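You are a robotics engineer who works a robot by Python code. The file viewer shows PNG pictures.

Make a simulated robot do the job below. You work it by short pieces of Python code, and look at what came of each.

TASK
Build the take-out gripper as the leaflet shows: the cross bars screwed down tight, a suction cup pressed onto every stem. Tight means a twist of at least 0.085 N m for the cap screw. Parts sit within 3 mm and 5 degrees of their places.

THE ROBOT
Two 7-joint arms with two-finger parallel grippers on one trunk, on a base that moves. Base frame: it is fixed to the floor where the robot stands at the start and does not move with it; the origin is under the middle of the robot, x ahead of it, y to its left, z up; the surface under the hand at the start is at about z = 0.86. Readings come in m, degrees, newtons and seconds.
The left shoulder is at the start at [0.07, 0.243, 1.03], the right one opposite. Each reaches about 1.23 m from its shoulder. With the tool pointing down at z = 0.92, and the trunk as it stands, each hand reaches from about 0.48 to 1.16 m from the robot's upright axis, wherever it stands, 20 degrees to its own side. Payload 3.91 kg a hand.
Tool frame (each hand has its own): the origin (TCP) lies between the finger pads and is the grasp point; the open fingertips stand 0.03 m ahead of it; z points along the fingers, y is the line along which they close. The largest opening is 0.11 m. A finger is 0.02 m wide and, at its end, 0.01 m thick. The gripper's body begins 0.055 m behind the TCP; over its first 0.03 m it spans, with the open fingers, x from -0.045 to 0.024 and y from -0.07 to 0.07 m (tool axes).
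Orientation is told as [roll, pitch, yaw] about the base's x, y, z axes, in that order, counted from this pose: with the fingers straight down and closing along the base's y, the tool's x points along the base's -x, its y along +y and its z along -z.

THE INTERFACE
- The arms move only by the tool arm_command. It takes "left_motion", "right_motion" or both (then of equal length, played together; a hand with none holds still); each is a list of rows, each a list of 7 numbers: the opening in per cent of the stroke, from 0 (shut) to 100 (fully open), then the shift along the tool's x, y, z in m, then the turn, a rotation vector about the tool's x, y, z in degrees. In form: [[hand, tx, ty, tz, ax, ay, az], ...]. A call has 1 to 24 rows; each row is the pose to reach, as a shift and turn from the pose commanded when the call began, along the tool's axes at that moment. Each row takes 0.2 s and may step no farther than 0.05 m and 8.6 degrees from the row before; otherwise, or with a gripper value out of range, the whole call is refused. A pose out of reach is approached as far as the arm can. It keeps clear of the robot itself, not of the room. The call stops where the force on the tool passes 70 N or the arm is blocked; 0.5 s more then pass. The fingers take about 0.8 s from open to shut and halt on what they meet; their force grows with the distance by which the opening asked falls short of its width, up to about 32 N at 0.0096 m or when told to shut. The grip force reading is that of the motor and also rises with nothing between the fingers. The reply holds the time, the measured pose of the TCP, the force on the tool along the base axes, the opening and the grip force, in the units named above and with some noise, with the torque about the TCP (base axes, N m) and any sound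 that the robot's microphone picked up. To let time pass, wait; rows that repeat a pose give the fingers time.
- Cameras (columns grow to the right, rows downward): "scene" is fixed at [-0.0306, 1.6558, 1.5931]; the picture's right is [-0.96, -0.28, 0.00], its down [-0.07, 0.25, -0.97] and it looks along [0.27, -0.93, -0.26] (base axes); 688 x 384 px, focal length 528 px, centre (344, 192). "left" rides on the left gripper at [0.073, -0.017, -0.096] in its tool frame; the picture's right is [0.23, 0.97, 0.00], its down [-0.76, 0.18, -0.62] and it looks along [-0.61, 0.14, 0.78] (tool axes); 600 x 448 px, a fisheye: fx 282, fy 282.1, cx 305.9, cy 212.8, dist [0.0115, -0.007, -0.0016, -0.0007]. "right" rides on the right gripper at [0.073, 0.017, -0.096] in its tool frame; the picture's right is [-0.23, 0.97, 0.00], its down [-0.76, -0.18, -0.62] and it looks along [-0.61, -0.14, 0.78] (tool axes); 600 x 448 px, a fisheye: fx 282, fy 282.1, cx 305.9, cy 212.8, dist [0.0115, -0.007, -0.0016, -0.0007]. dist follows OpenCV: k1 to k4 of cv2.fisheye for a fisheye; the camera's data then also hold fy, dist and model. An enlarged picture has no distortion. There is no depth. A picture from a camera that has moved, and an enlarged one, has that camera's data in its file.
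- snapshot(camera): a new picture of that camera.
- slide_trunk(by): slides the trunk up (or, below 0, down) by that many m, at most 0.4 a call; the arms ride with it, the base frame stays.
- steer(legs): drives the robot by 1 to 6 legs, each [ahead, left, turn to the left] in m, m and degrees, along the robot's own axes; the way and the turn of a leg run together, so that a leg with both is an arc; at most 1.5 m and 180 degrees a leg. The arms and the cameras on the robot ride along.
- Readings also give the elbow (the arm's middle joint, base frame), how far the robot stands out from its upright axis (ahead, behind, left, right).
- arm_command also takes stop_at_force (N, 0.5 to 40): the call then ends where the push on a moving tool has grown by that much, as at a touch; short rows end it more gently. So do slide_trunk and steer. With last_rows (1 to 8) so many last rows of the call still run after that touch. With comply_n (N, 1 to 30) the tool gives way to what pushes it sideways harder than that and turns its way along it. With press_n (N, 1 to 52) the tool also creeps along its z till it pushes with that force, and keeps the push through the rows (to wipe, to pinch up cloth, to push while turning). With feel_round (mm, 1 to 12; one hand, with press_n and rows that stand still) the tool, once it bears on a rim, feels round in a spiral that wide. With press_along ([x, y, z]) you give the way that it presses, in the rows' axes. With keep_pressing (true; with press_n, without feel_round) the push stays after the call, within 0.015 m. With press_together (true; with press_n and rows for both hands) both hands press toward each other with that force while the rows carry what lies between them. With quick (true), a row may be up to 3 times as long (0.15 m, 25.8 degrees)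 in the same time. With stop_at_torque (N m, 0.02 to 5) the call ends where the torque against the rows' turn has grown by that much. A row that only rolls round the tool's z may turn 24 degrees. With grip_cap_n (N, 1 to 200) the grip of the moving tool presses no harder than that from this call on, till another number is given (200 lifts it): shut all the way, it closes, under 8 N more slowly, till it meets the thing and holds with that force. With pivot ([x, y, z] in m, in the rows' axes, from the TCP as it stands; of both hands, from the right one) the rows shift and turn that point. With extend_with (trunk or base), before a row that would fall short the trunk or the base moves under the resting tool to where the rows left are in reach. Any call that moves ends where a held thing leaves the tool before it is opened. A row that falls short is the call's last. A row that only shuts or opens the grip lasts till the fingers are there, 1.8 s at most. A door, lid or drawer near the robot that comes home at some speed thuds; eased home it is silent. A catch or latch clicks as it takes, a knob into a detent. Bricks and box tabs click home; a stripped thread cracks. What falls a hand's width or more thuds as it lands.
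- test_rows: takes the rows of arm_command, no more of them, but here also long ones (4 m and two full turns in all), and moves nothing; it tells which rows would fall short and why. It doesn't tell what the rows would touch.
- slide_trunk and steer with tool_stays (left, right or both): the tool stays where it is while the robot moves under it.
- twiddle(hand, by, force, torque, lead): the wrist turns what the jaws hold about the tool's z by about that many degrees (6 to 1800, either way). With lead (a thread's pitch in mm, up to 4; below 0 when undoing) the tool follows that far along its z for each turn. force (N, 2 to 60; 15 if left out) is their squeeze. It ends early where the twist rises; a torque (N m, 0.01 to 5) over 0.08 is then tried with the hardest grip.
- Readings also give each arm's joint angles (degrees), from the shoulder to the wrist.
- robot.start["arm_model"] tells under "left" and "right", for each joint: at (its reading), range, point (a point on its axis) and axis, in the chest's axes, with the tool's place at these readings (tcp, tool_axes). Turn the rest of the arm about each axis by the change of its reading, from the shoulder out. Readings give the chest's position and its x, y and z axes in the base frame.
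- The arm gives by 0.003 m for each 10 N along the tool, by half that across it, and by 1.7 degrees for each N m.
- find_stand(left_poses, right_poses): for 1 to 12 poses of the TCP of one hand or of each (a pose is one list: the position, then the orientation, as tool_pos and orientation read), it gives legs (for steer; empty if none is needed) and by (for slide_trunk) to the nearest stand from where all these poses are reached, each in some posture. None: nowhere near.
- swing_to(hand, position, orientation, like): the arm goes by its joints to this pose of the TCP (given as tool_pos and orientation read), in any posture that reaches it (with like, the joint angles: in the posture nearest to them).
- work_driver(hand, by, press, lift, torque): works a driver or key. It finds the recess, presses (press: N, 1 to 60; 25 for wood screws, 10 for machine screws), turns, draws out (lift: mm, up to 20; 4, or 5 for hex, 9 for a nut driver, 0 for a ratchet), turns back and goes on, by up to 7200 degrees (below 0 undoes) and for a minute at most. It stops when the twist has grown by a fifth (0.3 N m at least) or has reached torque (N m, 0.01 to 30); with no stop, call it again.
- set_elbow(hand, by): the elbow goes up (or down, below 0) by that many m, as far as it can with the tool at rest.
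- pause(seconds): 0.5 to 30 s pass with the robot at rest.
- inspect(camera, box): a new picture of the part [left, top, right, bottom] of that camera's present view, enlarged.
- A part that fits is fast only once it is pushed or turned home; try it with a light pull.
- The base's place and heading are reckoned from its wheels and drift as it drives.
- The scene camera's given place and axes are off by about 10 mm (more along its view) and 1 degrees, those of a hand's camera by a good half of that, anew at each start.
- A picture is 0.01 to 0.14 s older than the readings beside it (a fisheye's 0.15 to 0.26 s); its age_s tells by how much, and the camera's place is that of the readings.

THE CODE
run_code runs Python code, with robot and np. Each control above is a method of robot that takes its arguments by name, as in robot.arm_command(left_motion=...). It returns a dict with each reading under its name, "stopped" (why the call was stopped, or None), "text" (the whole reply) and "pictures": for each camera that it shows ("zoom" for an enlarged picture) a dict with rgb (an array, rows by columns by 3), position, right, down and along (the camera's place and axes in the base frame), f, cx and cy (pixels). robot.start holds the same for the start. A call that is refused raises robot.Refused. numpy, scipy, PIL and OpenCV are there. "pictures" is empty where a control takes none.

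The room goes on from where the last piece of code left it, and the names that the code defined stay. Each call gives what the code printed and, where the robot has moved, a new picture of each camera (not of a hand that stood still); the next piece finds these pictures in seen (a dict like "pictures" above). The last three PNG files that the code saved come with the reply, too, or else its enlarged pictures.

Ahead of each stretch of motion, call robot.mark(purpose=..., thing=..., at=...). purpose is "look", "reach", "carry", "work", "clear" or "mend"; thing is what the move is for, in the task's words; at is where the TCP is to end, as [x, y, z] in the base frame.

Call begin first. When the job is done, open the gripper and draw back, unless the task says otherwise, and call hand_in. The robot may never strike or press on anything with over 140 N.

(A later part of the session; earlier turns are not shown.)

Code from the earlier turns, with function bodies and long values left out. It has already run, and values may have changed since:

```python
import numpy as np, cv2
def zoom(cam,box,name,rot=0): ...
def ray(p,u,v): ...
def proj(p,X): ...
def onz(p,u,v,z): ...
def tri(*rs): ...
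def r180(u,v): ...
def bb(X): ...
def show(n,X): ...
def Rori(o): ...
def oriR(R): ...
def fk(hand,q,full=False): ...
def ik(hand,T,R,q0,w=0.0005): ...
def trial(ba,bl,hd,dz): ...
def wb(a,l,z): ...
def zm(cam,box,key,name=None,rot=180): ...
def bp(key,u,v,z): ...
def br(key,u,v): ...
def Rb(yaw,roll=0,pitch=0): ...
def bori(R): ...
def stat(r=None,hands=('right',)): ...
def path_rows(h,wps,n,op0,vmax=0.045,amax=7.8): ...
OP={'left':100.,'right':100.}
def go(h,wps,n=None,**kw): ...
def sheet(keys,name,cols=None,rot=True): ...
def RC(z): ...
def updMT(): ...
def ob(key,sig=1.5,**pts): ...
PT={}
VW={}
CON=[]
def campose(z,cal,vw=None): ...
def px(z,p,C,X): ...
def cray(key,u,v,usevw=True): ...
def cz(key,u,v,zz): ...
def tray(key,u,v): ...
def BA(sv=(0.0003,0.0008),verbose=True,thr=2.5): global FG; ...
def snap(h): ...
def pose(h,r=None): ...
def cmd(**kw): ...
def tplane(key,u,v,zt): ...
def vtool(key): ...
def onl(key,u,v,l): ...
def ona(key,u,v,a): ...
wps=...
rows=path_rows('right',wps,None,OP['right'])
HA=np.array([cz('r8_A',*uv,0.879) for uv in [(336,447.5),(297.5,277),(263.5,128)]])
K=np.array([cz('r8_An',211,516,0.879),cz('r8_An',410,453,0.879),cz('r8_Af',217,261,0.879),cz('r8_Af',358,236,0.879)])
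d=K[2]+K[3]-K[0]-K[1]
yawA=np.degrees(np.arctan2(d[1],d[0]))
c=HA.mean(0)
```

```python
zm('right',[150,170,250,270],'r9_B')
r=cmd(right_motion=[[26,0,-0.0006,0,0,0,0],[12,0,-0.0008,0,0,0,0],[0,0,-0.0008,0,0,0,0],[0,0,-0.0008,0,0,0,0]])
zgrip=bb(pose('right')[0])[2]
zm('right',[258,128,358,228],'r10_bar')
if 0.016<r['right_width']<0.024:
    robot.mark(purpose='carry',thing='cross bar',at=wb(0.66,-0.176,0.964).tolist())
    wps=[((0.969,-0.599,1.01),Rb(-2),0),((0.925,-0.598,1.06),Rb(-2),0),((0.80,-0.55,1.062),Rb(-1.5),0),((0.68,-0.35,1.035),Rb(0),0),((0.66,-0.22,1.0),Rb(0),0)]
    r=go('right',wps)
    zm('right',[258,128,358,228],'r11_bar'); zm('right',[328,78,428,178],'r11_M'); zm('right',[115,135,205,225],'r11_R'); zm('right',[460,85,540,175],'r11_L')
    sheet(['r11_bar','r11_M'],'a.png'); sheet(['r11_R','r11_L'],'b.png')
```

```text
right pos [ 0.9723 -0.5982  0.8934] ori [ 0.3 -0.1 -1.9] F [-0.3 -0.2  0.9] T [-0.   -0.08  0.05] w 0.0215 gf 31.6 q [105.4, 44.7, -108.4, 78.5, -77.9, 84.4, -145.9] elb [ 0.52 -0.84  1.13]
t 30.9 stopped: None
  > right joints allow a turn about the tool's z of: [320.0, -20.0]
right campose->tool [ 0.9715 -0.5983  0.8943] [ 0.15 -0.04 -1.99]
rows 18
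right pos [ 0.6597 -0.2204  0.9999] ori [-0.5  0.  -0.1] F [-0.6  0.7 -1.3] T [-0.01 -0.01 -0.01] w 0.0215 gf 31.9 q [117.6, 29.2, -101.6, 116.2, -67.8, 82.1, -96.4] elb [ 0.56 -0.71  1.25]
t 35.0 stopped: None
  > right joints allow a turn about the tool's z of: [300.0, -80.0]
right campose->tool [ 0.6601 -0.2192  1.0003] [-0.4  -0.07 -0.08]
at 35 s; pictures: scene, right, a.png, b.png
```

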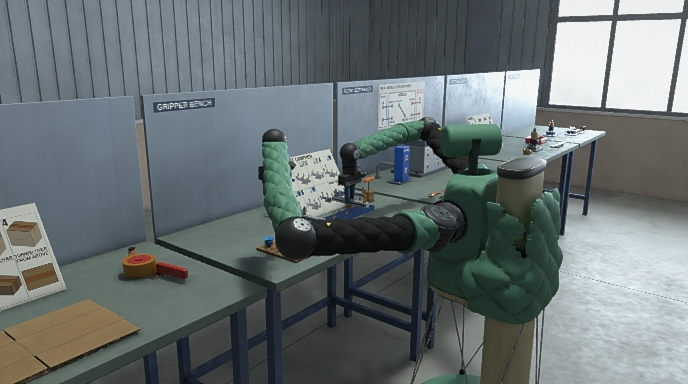

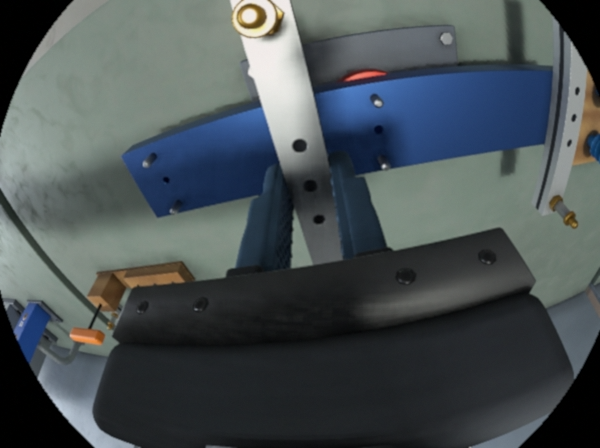

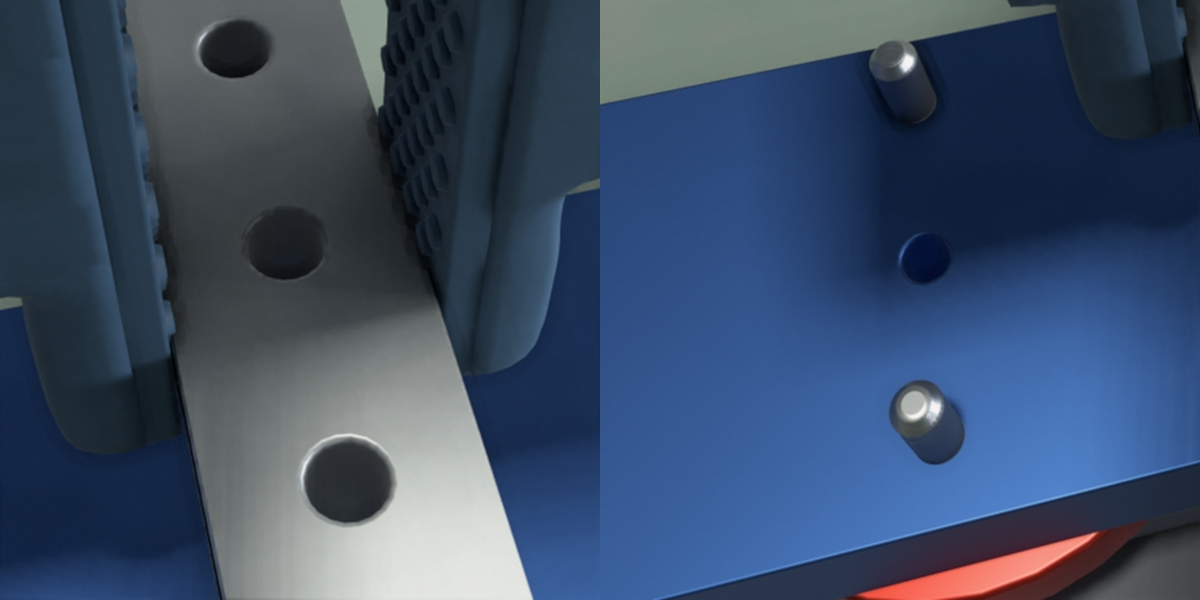

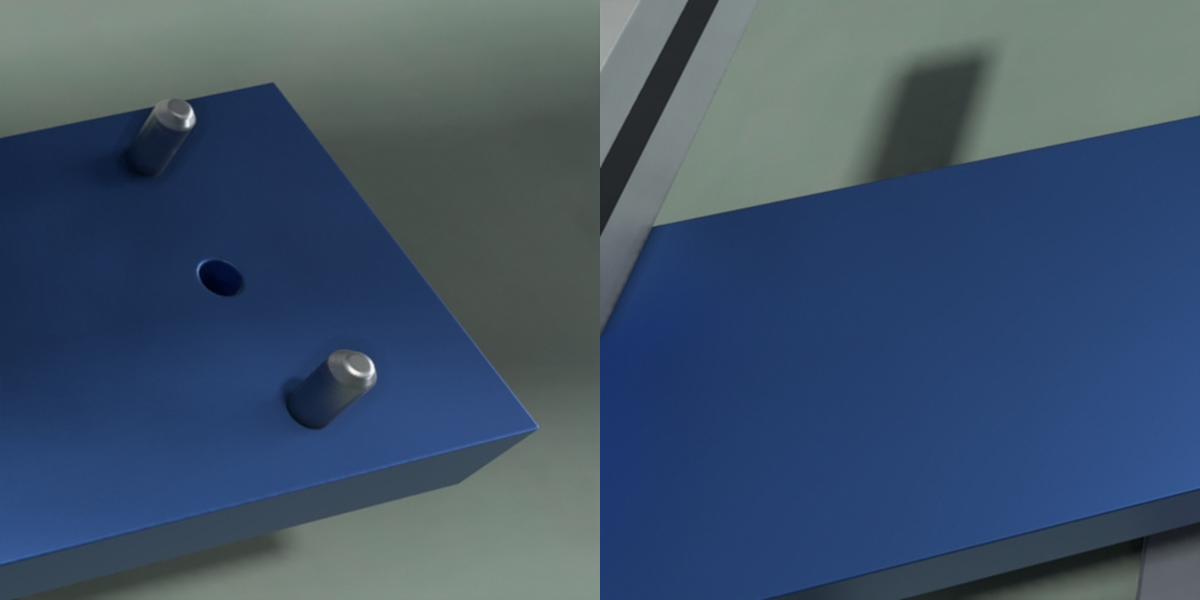

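```python
ob('r11_M',pMn=(312,405),pMf=(291,55),hM=(324.5,258))
ob('r11_R',pRn=(358,366),pRf=(177,109),hR=(220,277.5),pk3=(539,427),pk4=(273,83))
ob('r5_R',3,pk3=(582,392))
ob('r8_A',A3=(336,447.5),A2=(297.5,277),A1=(263.5,128)); ob('r8_B',B3=(199.5,86))
updMT(); BA(sv=(0.0006,0.001),verbose=False)
for n in ('pLn','hL','pLf','pMn','hM','pMf','pRn','hR','pRf'): print(n,PT[n])
def bar_target(key,uvs,zt,st,gap=0.003):
    Hb=np.array([tplane(key,*uv,zt) for uv in uvs]); d=Hb[0]-Hb[2]; ang=np.degrees(np.arctan2(d[1],d[0]))
    print(Hb,np.linalg.norm(np.diff(Hb,axis=0),axis=1),'angle',ang)
    mid=(Hb[0]+Hb[2])/2; pin=(PT['p'+st+'n']+PT['p'+st+'f'])/2
    off=bb(VW[key.split('_')[0]][:3]); print('view offset',off)
    Rt=Rb(ang); tgt=bb(wb(pin[0],pin[1],pin[2]+gap+0.020)-Rt@mid)-off; print('target',tgt)
    return tgt,Rt,Hb
tgt,Rt,Hb=bar_target('r11_bar',[(348.5,479.5),(285,242.5),(234.5,48.5)],0.0153,'M')
r=go('right',[((tgt[0],tgt[1]-0.008,0.995),Rt,0),(tgt,Rt,0)],n=6)
zm('right',[70,160,150,245],'r12_R'); zm('right',[300,60,400,160],'r12_M'); zm('left',[15,115,75,180],'l6_M'); sheet(['r12_R','l6_M'],'a.png'); sheet(['r12_M'],'b.png')
```

```text
rms 0.55 FG [ 9.6633  0.8198 29.9632]
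left dt(tool mm) [-4.85  3.56 10.08] dr [-0.39 -0.14 -0.01] sd [0.21 0.71 0.98] [0.15 0.06 0.06]
right dt(tool mm) [ 1.58 -3.18 -6.3 ] dr [0.65 0.38 0.36] sd [0.23 0.71 1.03] [0.13 0.07 0.06]
pLn [ 0.6368 -0.015   0.9431]
hL [ 0.6589 -0.0148  0.9297]
pLf [ 0.6809 -0.015   0.9432]
pMn [ 0.6374 -0.1746  0.9432]
hM [ 0.6595 -0.1745  0.9296]
pMf [ 0.6814 -0.1746  0.9432]
pRn [ 0.6381 -0.3341  0.9427]
hR [ 0.66   -0.3333  0.9298]
pRf [ 0.682  -0.3335  0.9431]
[[ 0.0235 -0.      0.0153]
 [ 0.0014  0.      0.0153]
 [-0.0206 -0.0001  0.0153]] [0.0222 0.022 ] angle 0.04093504568521867
view offset [-0.0002 -0.0017 -0.0007]
target [ 0.6611 -0.1729  0.9822]
rows 6
right pos [ 0.6615 -0.1728  0.9822] ori [ 0.2  0.  -0.1] F [-0.6 -0.5 -1.4] T [ 0.02 -0.01 -0.01] w 0.0215 gf 31.1 q [116.0, 24.2, -101.7, 113.8, -68.8, 79.9, -94.0] elb [ 0.58 -0.67  1.25]
t 36.5 stopped: None
  > right joints allow a turn about the tool's z of: [300.0, -80.0]
right campose->tool [ 0.6618 -0.1715  0.9829] [ 0.27 -0.06 -0.05]
at 37 s; pictures: scene, right, a.png, b.png
```

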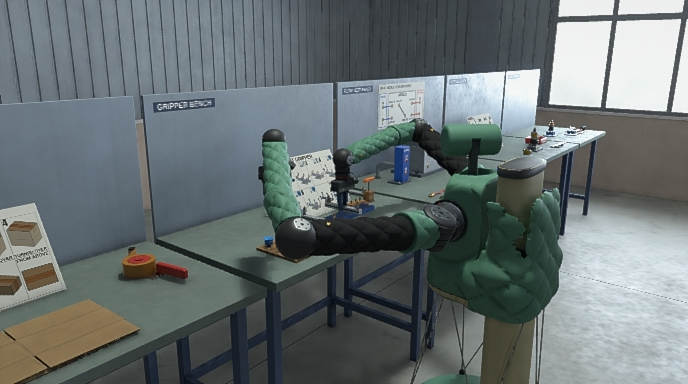

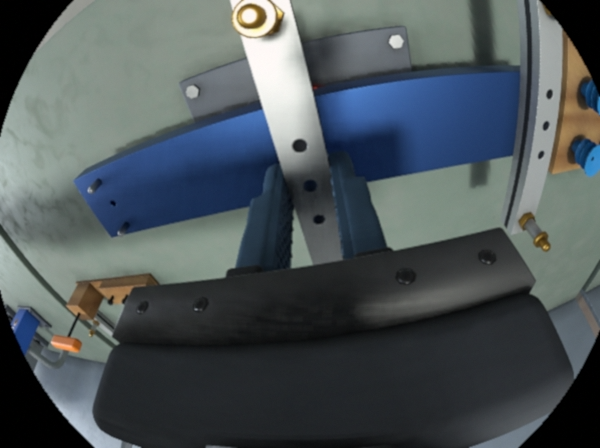

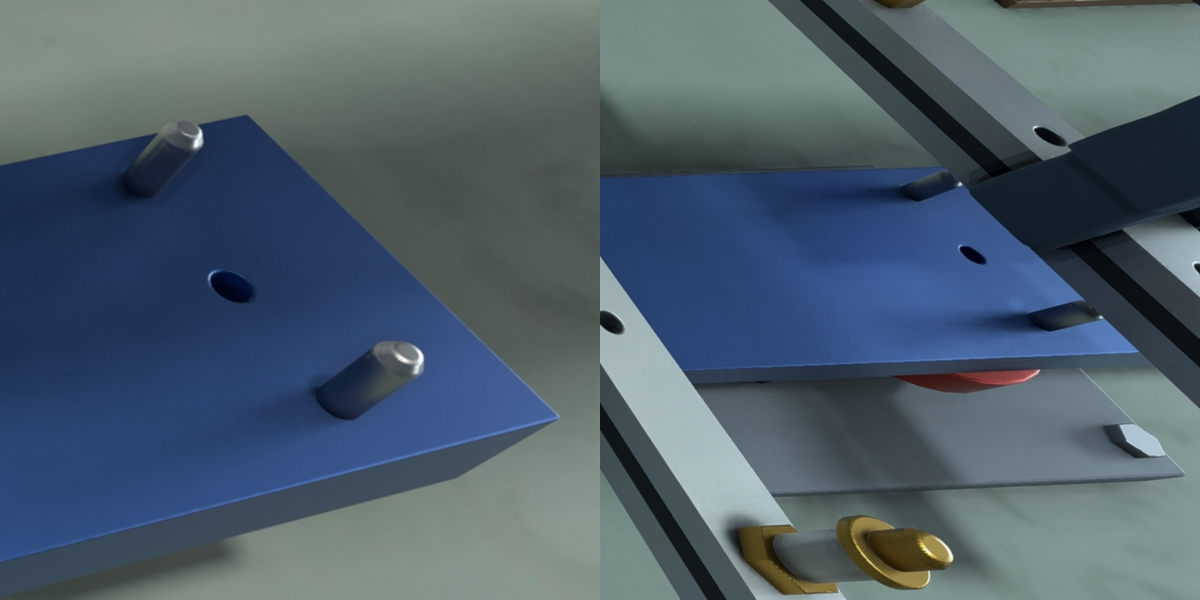

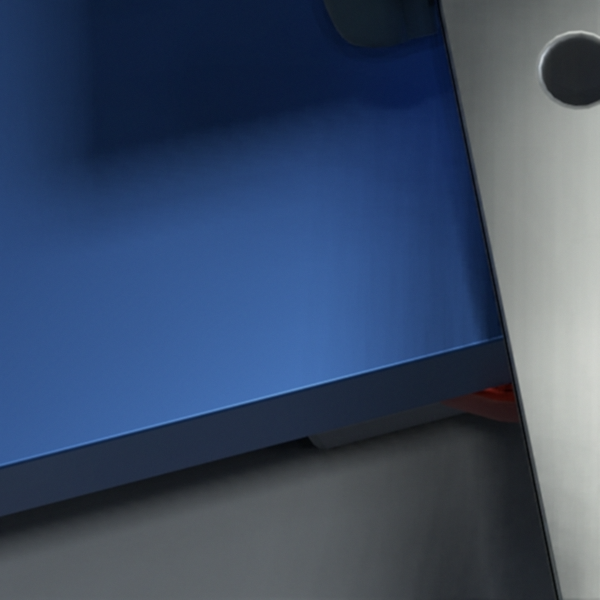

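```python
zm('right',[520,80,575,170],'r12_L'); zm('left',[60,95,125,165],'l6_L'); sheet(['r12_L','l6_L'],'a.png')
```

```text
at 37 s; pictures: a.png
```

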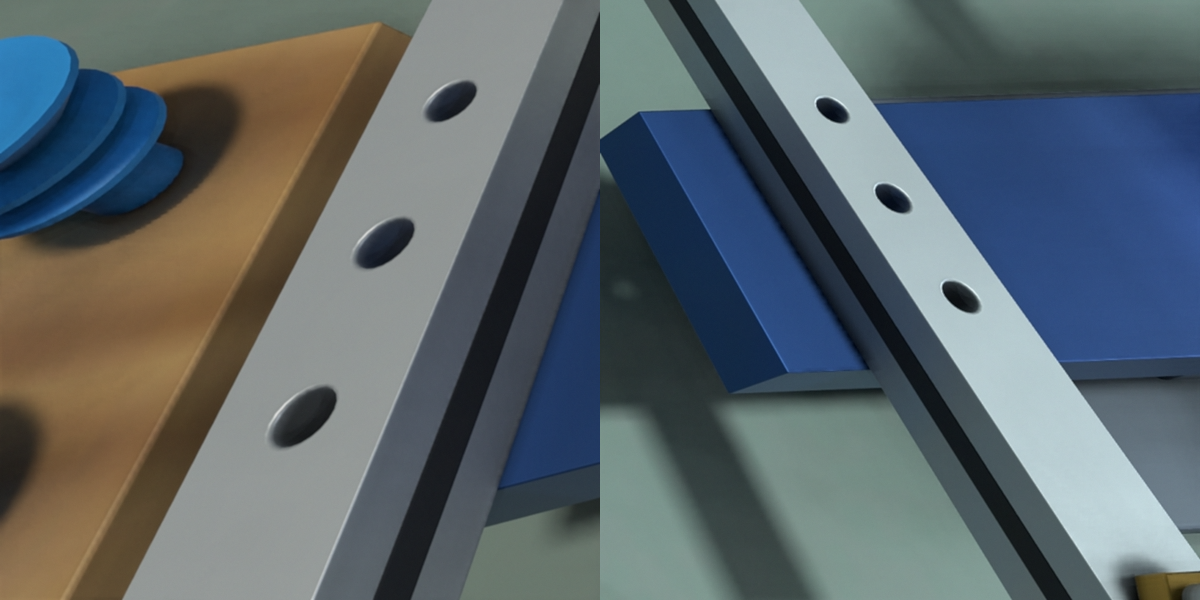

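```python
ob('r12_R',pRn=(405,353),pRf=(187,131),hR=(232,286),pk3=(559,418),pk4=(247,115))
ob('r12_L',bLn=(302,417),bLm=(383.5,242.5),bLf=(449.5,101.5))
ob('l6_L',bLn=(361,297),bLm=(293.5,198),bLf=(232.5,110),pk1=(187,373),pk2=(40,112))
ob('l6_M',hM=(372.5,254.5))
CON.append(lambda p: np.r_[(p['bLn'][:2]-p['pLn'][:2])/0.0004,(p['bLf'][:2]-p['pLf'][:2])/0.0004,(p['bLm'][2]-p['hL'][2]-0.02)/0.0004])
updMT(); BA(sv=(0.0008,0.0012),verbose=False)
p,R=vtool('r12_L'); print(bb(p),bori(R), VW['r12'])
print('holes',np.array([bb(p+R@h) for h in Hb])); print(np.array([PT[n] for n in ('pMn','hM','pMf','bLm','hL')]))
print('left cam far hole',onl('l6_M',450,136,PT['pMf'][1]))
```

```text
rms 0.48 FG [ 9.6588  0.8193 29.9533]
left dt(tool mm) [-4.98  3.57 10.04] dr [-0.33 -0.13 -0.01] sd [0.22 0.73 0.99] [0.16 0.07 0.07]
right dt(tool mm) [ 1.56 -3.25 -6.36] dr [0.67 0.37 0.36] sd [0.25 0.73 1.05] [0.15 0.08 0.06]
[ 0.6621 -0.1735  0.9837] [ 0.2302 -0.0593 -0.1038] [-0.0005 -0.0018  0.0008 -0.0006  0.0001 -0.001 ]
holes [[ 0.6385 -0.1734  0.9683]
 [ 0.6607 -0.1734  0.9683]
 [ 0.6827 -0.1735  0.9684]]
[[ 0.6373 -0.1743  0.943 ]
 [ 0.6594 -0.1741  0.9295]
 [ 0.6813 -0.1742  0.943 ]
 [ 0.6584 -0.0147  0.9497]
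 [ 0.6587 -0.0144  0.9297]]
left cam far hole [ 0.6825 -0.1742  0.9694]
at 37 s; pictures: none, as the robot has not moved
```

```python
rows=[[0,0.0012,-0.0008,z,0,0,0] for z in (0.002,0.005,0.008,0.012,0.016,0.019,0.021,0.0225)]
r=cmd(right_motion=rows,stop_at_force=8)
zm('left',[15,115,75,180],'l7_M'); zm('right',[258,128,358,228],'r13_bar'); sheet(['l7_M','r13_bar'],'a.png')
```

```text
right pos [ 0.66   -0.1743  0.9777] ori [0.2 0.  0.1] F [-0.4 -1.5 -1.2] T [-0.    0.05  0.01] w 0.0215 gf 31.7 q [115.6, 24.4, -101.7, 114.2, -69.3, 79.9, -93.8] elb [ 0.58 -0.67  1.25]
t 37.9 stopped: stopped in row 5 (right hand): the force on the tool changed by as much as was asked; the commanded pose now lies on the row's line, as far along as the tool got
  > right joints allow a turn about the tool's z of: [300.0, -80.0]
  > stopped in row 5 (right hand): the force on the tool changed by as much as was asked; the commanded pose now lies on the row's line, as far along as the tool got
right campose->tool [ 0.6599 -0.1736  0.9783] [ 0.25 -0.06 -0.08]
at 38 s; pictures: scene, right, a.png
```

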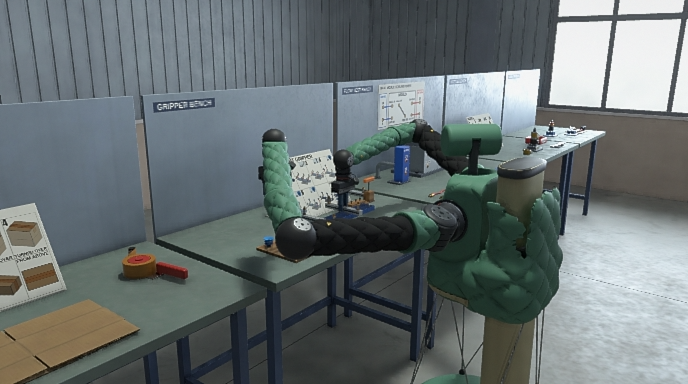

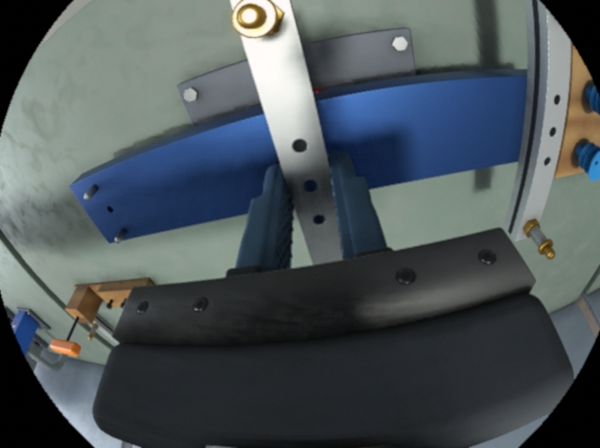

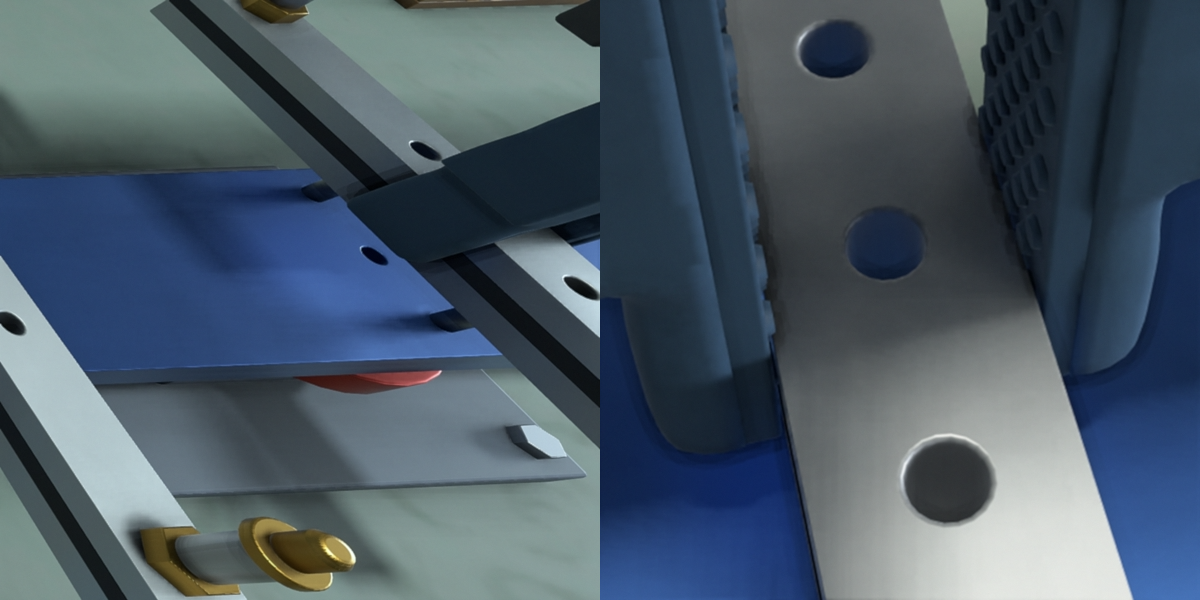

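```python
zm('right',[65,165,145,250],'r13_R'); zm('right',[525,85,580,175],'r13_L'); sheet(['r13_R','r13_L'],'a.png')
zm('left',[22,135,50,172],'l7_M2','b.png'); zm('left',[60,95,125,165],'l7_L','c.png')
```

```text
at 38 s; pictures: a.png, b.png, c.png
```

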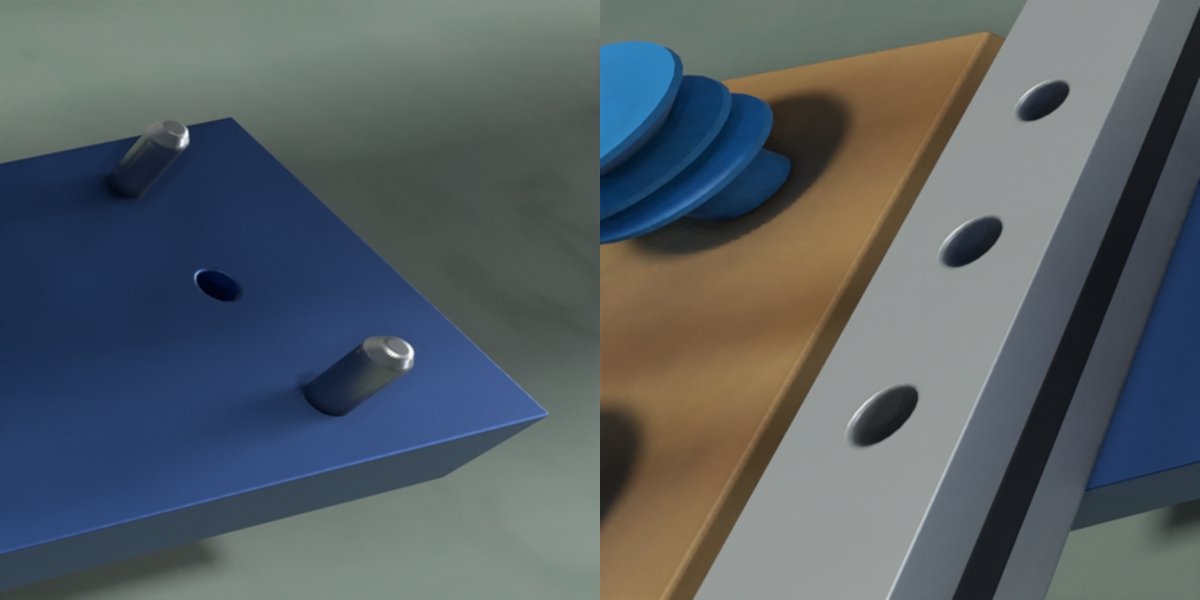

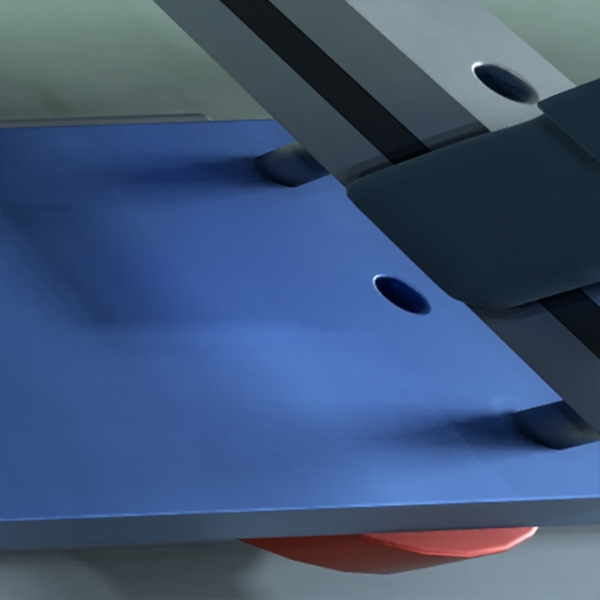

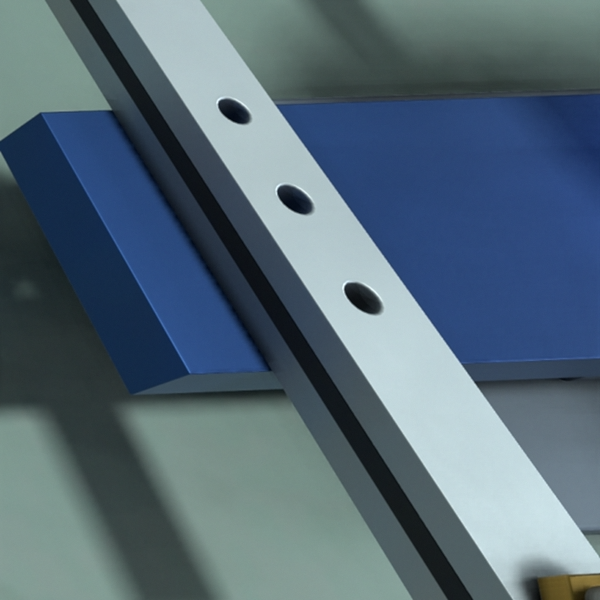

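```python
ob('r13_R',pRn=(396,348),pRf=(173,131),hR=(218,285),pk3=(547,414),pk4=(231,118))
ob('r13_L',bLn=(282,416),bLm=(370.5,241.5),bLf=(442.5,101))
ob('l7_L',bLn=(363,298),bLm=(295,199),bLf=(234,110.5),pk1=(189,374),pk2=(42,112))
ob('l7_M2',hM=(402,294))
updMT(); BA(sv=(0.0008,0.0012),verbose=False)
p,R=vtool('r13_L'); print(bb(p),bori(R), VW['r13'])
print('holes',np.array([bb(p+R@h) for h in Hb])); print(np.array([PT[n] for n in ('pMn','hM','pMf')]))
print('left cam far hole',onl('l7_M2',505,82,PT['pMf'][1]),onl('l7_M',582,287,PT['pMf'][1]))
```

```text
rms 0.47 FG [ 9.6568  0.8089 29.9541]
left dt(tool mm) [-5.06  3.56 10.02] dr [-0.3  -0.12 -0.01] sd [0.21 0.72 0.99] [0.16 0.06 0.06]
right dt(tool mm) [ 1.55 -3.22 -6.25] dr [0.65 0.36 0.34] sd [0.25 0.72 1.04] [0.15 0.08 0.06]
[ 0.6607 -0.1738  0.9771] [ 0.2187 -0.071  -0.0553] [ 0.0007 -0.0004 -0.0012 -0.0005 -0.      0.0003]
holes [[ 0.6372 -0.1738  0.9618]
 [ 0.6594 -0.1737  0.9618]
 [ 0.6813 -0.1738  0.9618]]
[[ 0.6371 -0.1743  0.943 ]
 [ 0.6592 -0.1741  0.9295]
 [ 0.6811 -0.1742  0.943 ]]
left cam far hole [ 0.6815 -0.1742  0.9619] [ 0.6375 -0.1742  0.9617]
at 38 s; pictures: none, as the robot has not moved
```

```python
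rows=[[0,0.0002,-0.0005,z,0,0,0] for z in (0.001,0.003,0.006,0.009,0.012,0.014,0.0155)]
r=cmd(right_motion=rows,stop_at_force=15)
zm('left',[15,115,75,180],'l8_M'); zm('right',[258,128,358,228],'r14_bar'); sheet(['l8_M','r14_bar'],'a.png')
```

```text
right pos [ 0.6612 -0.1752  0.9649] ori [ 0.1 -0.1 -0.2] F [ 5.6 -2.7  7.6] T [-0.07 -0.16  0.03] w 0.0215 gf 32.0 q [114.8, 24.4, -102.2, 114.6, -70.5, 79.2, -93.3] elb [ 0.59 -0.67  1.24]
t 39.6 stopped: None
  > right joints allow a turn about the tool's z of: [300.0, -80.0]
right campose->tool [ 0.6611 -0.1761  0.9657] [ 0.2  -0.08 -0.07]
at 40 s; pictures: scene, right, a.png
```

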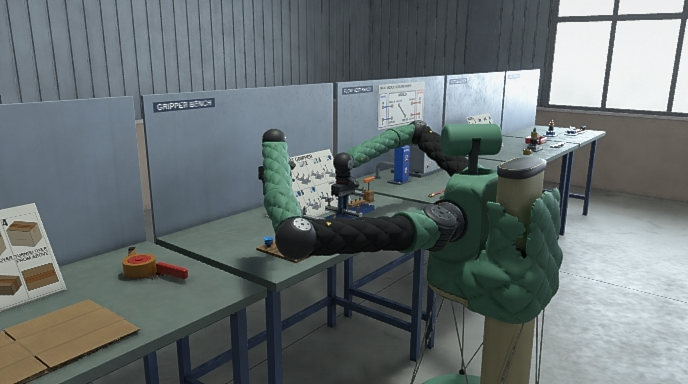

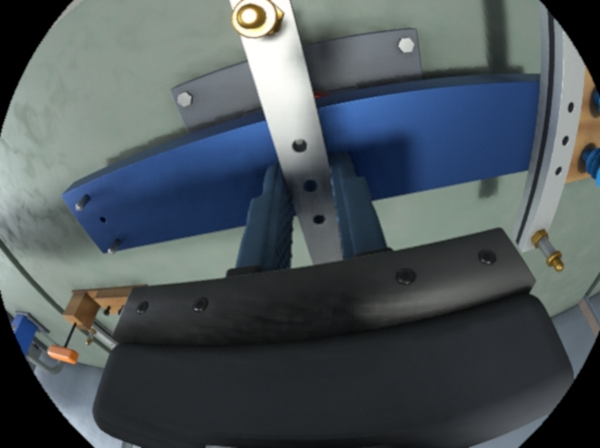

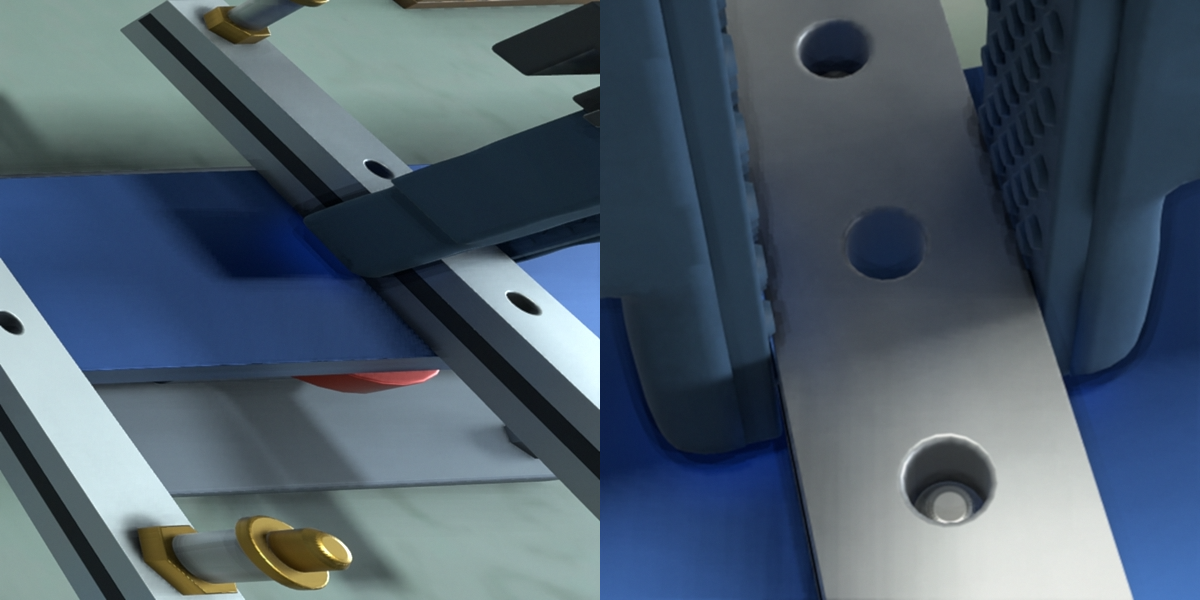

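```python
robot.mark(purpose='clear',thing='cross bar',at=wb(0.66,-0.18,1.0).tolist())
r=cmd(right_motion=[[36,0,0,-0.001,0,0,0]])
robot.mark(purpose='reach',thing='cross bar',at=wb(0.9919,-0.6574,0.895).tolist())
wps=[((0.661,-0.18,1.0),Rb(0),38),((0.69,-0.30,1.045),Rb(0),38),((0.82,-0.58,1.07),Rb(0.5),38),((0.95,-0.652,1.04),Rb(1.2),38),((0.993,-0.656,0.955),Rb(1.2),38)]
rows=path_rows('right',wps,None,OP['right']); t=robot.test_rows(right_motion=rows.tolist())['text']; print(len(rows),t)
if 'every row' in t:
    r=cmd(right_motion=rows)
    zm('right',[262,92,362,192],'r15_B'); zm('right',[235,0,335,70],'r15_Bn'); zm('right',[285,175,385,275],'r15_Bf'); sheet(['r15_B','r15_Bn'],'a.png'); sheet(['r15_Bf'],'b.png')
```

```text
right pos [ 0.6584 -0.1749  0.9613] ori [ 0.1 -0.1 -0.2] F [-0.2  1.  -0.7] T [-0.01  0.02 -0.05] w 0.0395 gf 0.1 q [114.7, 24.3, -102.3, 114.8, -70.6, 79.1, -93.2] elb [ 0.58 -0.67  1.23]
t 40.4 stopped: None
  > right joints allow a turn about the tool's z of: [300.0, -80.0]
right campose->tool [ 0.6598 -0.1737  0.9615] [ 0.2  -0.04 -0.05]
20 every row is in reach
right pos [ 0.993  -0.6585  0.9557] ori [-0.1 -0.1  1.2] F [ 0.4 -0.8  0.2] T [-0.01 -0.01  0.03] w 0.0413 gf 0.1 q [107.5, 45.1, -106.6, 71.3, -77.3, 89.7, -156.2] elb [ 0.51 -0.84  1.14]
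t 44.7 stopped: None
  > right joints allow a turn about the tool's z of: [330.0, -10.0]
right campose->tool [ 0.9922 -0.6588  0.9551] [-0.03 -0.07  1.08]
at 45 s; pictures: scene, right, a.png, b.png
```

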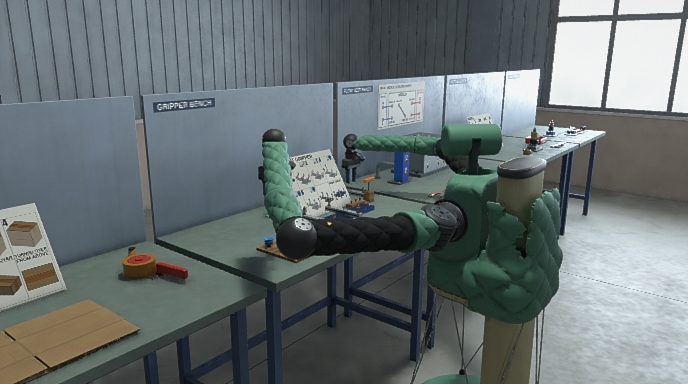

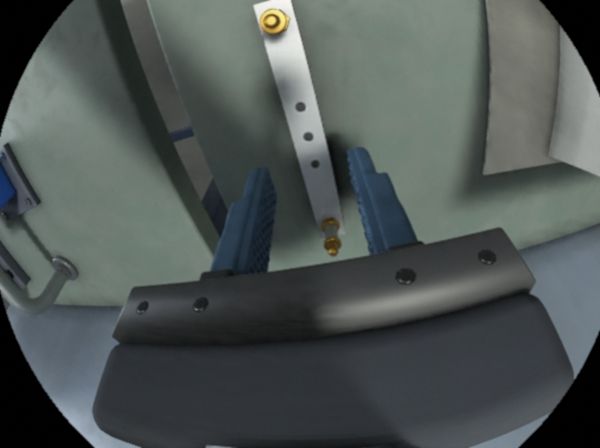

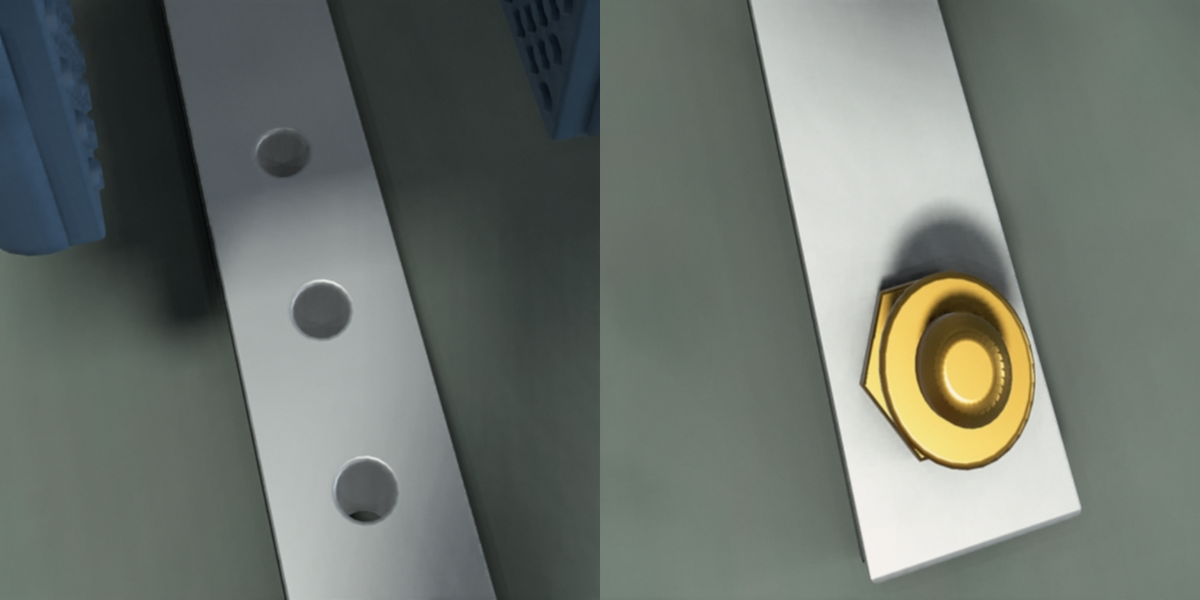

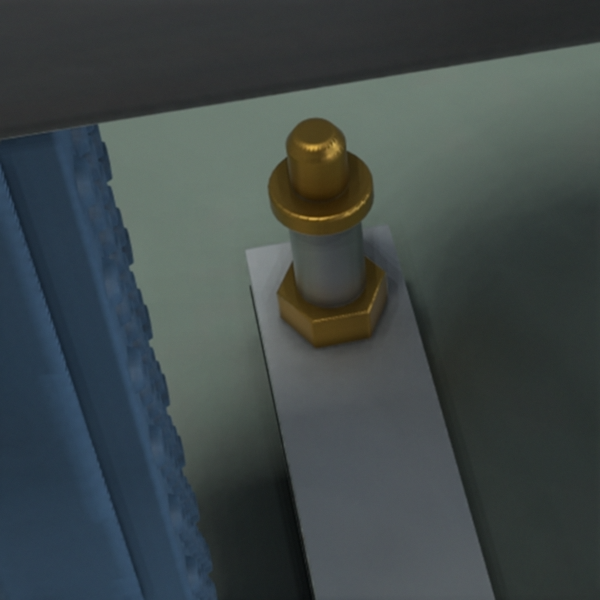

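```python
HA=np.array([cz('r15_B',*uv,0.879) for uv in [(365.5,490),(321.5,309),(283.5,152)]]); print(HA,np.linalg.norm(np.diff(HA,axis=0),axis=1))
K=np.array([cz('r15_Bn',271,581,0.879),cz('r15_Bn',482,512,0.879),cz('r15_Bf',246,250,0.879),cz('r15_Bf',388,226,0.879)]); d=K[2]+K[3]-K[0]-K[1]; yawB=np.degrees(np.arctan2(d[1],d[0])); print(K.mean(0),yawB)
print('stem tip',onl('r15_Bf',315,131,K[2:].mean(0)[1]-0.0003), cz('r15_Bn',368,371,0.916))
c=HA.mean(0)
r=go('right',[((c[0],c[1],0.93),Rb(yawB),38),((c[0],c[1],0.8955),Rb(yawB),38)],n=5)
z=robot.snapshot(camera='right')
zm('right',[258,128,358,228],'r16_bar','a.png')
```

```text
[[ 0.9685 -0.6592  0.879 ]
 [ 0.9902 -0.6587  0.879 ]
 [ 1.0119 -0.6582  0.879 ]] [0.0218 0.0217]
[ 0.9901 -0.6587  0.879 ] 1.418348586630291
stem tip [ 1.0659 -0.6567  0.9167] [ 0.9113 -0.6603  0.916 ]
rows 5
right pos [ 0.9918 -0.6572  0.8959] ori [-0.1  0.   1.8] F [0.4 0.2 0.1] T [0.03 0.04 0.02] w 0.0413 gf 0.0 q [103.9, 45.7, -106.7, 72.8, -79.1, 86.1, -155.8] elb [ 0.52 -0.84  1.12]
t 46.0 stopped: None
  > right joints allow a turn about the tool's z of: [330.0, -10.0]
right campose->tool [ 0.9909 -0.6567  0.897 ] [-0.11  0.07  1.69]
at 46 s; pictures: scene, right, a.png
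```

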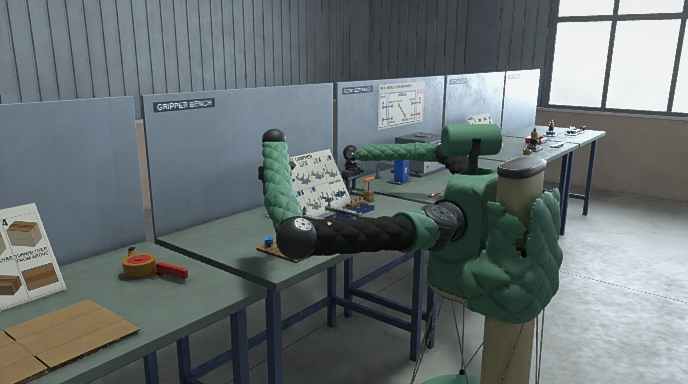

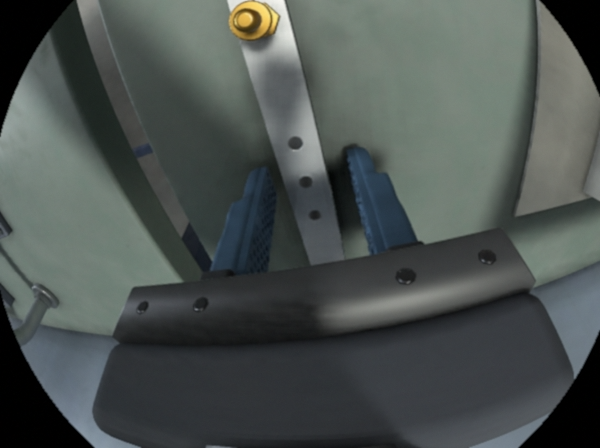

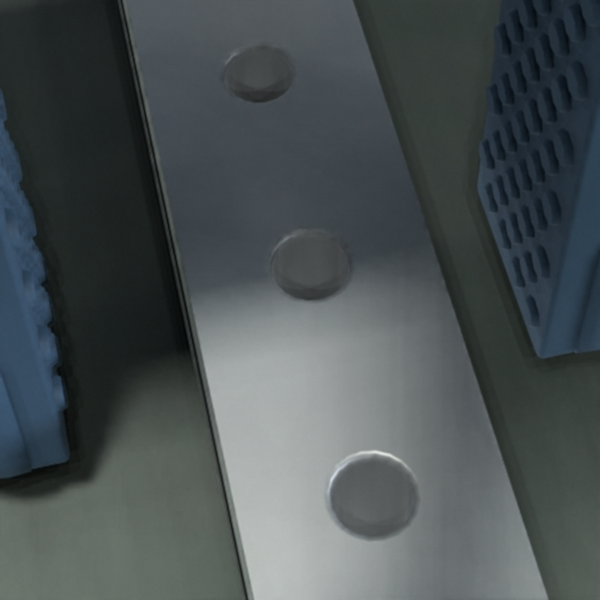

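```python
print([tplane('r16_bar',*uv,0.0172) for uv in [(373,494.5),(311,263),(258,72)]])
r=cmd(right_motion=[[28,0.0005,-0.0014,0.0005,0,0,0],[14,0.0008,-0.002,0.0008,0,0,0],[0,0.0008,-0.002,0.0008,0,0,0],[0,0.0008,-0.002,0.0008,0,0,0]])
if 0.016<r['right_width']<0.024:
    robot.mark(purpose='carry',thing='cross bar',at=wb(0.661,-0.333,0.965).tolist())
    wps=[((0.988,-0.658,1.005),Rb(1.4),0),((0.94,-0.655,1.06),Rb(1.4),0),((0.79,-0.585,1.062),Rb(1),0),((0.68,-0.45,1.03),Rb(0),0),((0.66,-0.378,1.0),Rb(0),0)]
    r=go('right',wps)
    zm('right',[258,128,358,228],'r17_bar'); zm('right',[328,78,428,178],'r17_R'); zm('right',[545,75,595,160],'r17_M')
    sheet(['r17_bar','r17_R'],'a.png'); sheet(['r17_M'],'b.png')
```

```text
[array([ 0.0243, -0.0018,  0.0172]), array([ 0.0027, -0.0019,  0.0172]), array([-0.0188, -0.0018,  0.0172])]
right pos [ 0.9921 -0.6578  0.8956] ori [0.2 0.4 1.7] F [ 0.2 -0.2  1.3] T [ 0.06 -0.24  0.04] w 0.0215 gf 31.6 q [103.7, 45.7, -106.6, 72.4, -78.7, 86.3, -156.2] elb [ 0.52 -0.84  1.12]
t 47.3 stopped: None
  > right joints allow a turn about the tool's z of: [330.0, -10.0]
right campose->tool [ 0.9927 -0.6591  0.896 ] [0.19 0.31 1.78]
rows 16
right pos [ 0.6577 -0.3761  0.9978] ori [ 0.  -0.3 -0.5] F [ 0.2  0.3 -1.2] T [-0.01  0.02  0.  ] w 0.0215 gf 31.9 q [117.3, 46.6, -102.3, 123.1, -70.9, 86.4, -105.1] elb [ 0.48 -0.85  1.21]
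t 51.0 stopped: None
  > right joints allow a turn about the tool's z of: [290.0, -70.0]
right campose->tool [ 0.6589 -0.3741  0.997 ] [-0.1  -0.3  -0.34]
at 51 s; pictures: scene, right, a.png, b.png
```

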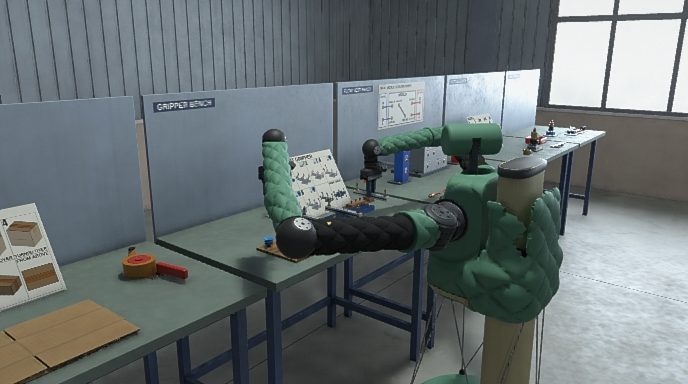

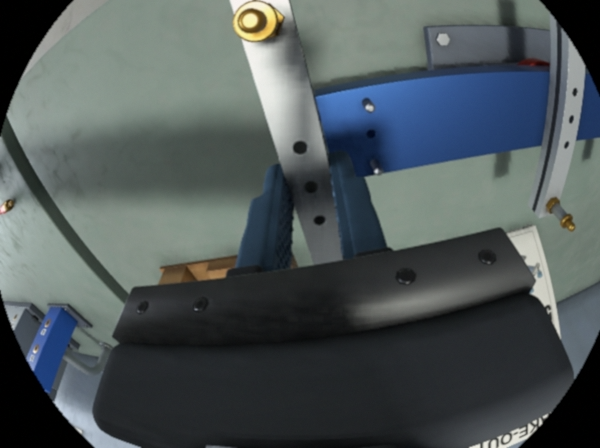

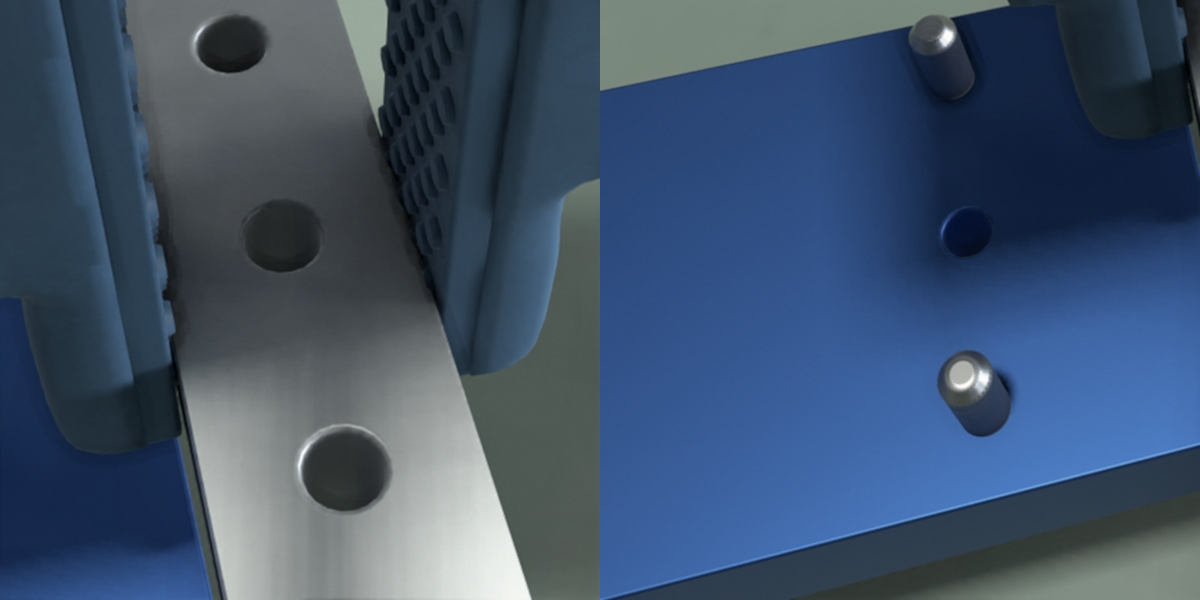

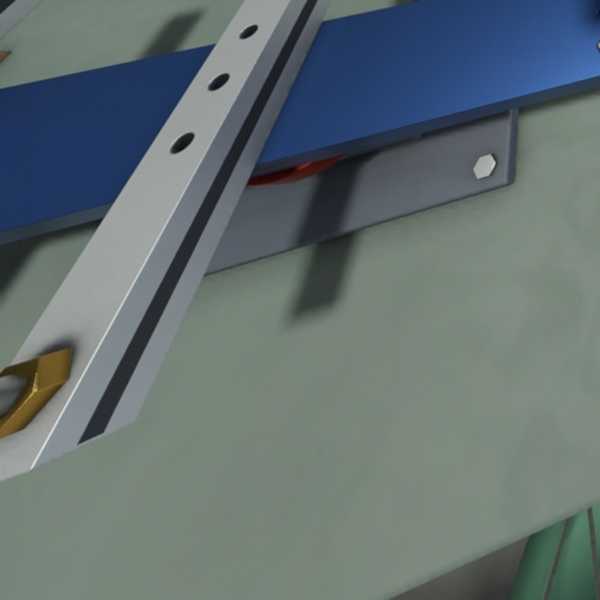

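```python
ob('r17_R',pRn=(360,375),pRf=(331,30),hR=(365.5,231.5))
ob('r17_M',1.5,bMn=(182,143),bMm=(218.5,82),bMf=(248.5,32))
ob('l8_M',bMn=(523,303),bMf=(378,169.5),bLn=(10,322))
CON.append(lambda p: np.r_[(p['bMn'][:2]-p['pMn'][:2])/0.0004,(p['bMf'][:2]-p['pMf'][:2])/0.0004,(p['bMn'][2]-p['hM'][2]-0.02)/0.0004])
updMT(); BA(sv=(0.0008,0.0012),verbose=False)
for n in ('pRn','hR','pRf'): print(n,PT[n])
tgt,Rt,Hb=bar_target('r17_bar',[(344.5,469),(281.5,235),(230.5,43.5)],0.0172,'R',gap=0.002)
r=go('right',[((tgt[0],tgt[1]-0.008,0.995),Rt,0),(tgt,Rt,0)],n=6)
zm('right',[520,80,575,170],'r18_M'); zm('right',[190,100,290,220],'r18_R'); zm('left',[0,140,30,190],'l9_R'); sheet(['r18_M','r18_R'],'a.png'); sheet(['l9_R'],'b.png')
```

```text
rms 0.47 FG [ 9.6531  0.7979 29.9544]
left dt(tool mm) [-5.11  3.61 10.01] dr [-0.27 -0.13 -0.02] sd [0.2  0.72 0.99] [0.16 0.06 0.06]
right dt(tool mm) [ 1.56 -3.19 -6.17] dr [0.65 0.33 0.32] sd [0.23 0.72 1.04] [0.14 0.07 0.06]
pRn [ 0.6379 -0.3335  0.9429]
hR [ 0.6599 -0.3334  0.9295]
pRf [ 0.6818 -0.3336  0.9428]
[[ 0.0218 -0.0001  0.0172]
 [-0.0006 -0.0001  0.0172]
 [-0.0228 -0.      0.0172]] [0.0224 0.0222] angle -0.16323232924035236
view offset [ 0.     -0.0003 -0.0007]
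target [ 0.6593 -0.3332  0.9828]
rows 6
right pos [ 0.6584 -0.3351  0.9817] ori [0.2 0.2 0.1] F [ 0.3  0.6 -1.4] T [-0.04 -0.03 -0.01] w 0.0215 gf 31.1 q [116.6, 42.1, -102.9, 122.1, -70.8, 84.1, -102.7] elb [ 0.51 -0.82  1.21]
t 52.5 stopped: None
  > right joints allow a turn about the tool's z of: [300.0, -70.0]
right campose->tool [ 0.6597 -0.334   0.9823] [0.1  0.22 0.08]
at 53 s; pictures: scene, right, a.png, b.png
```

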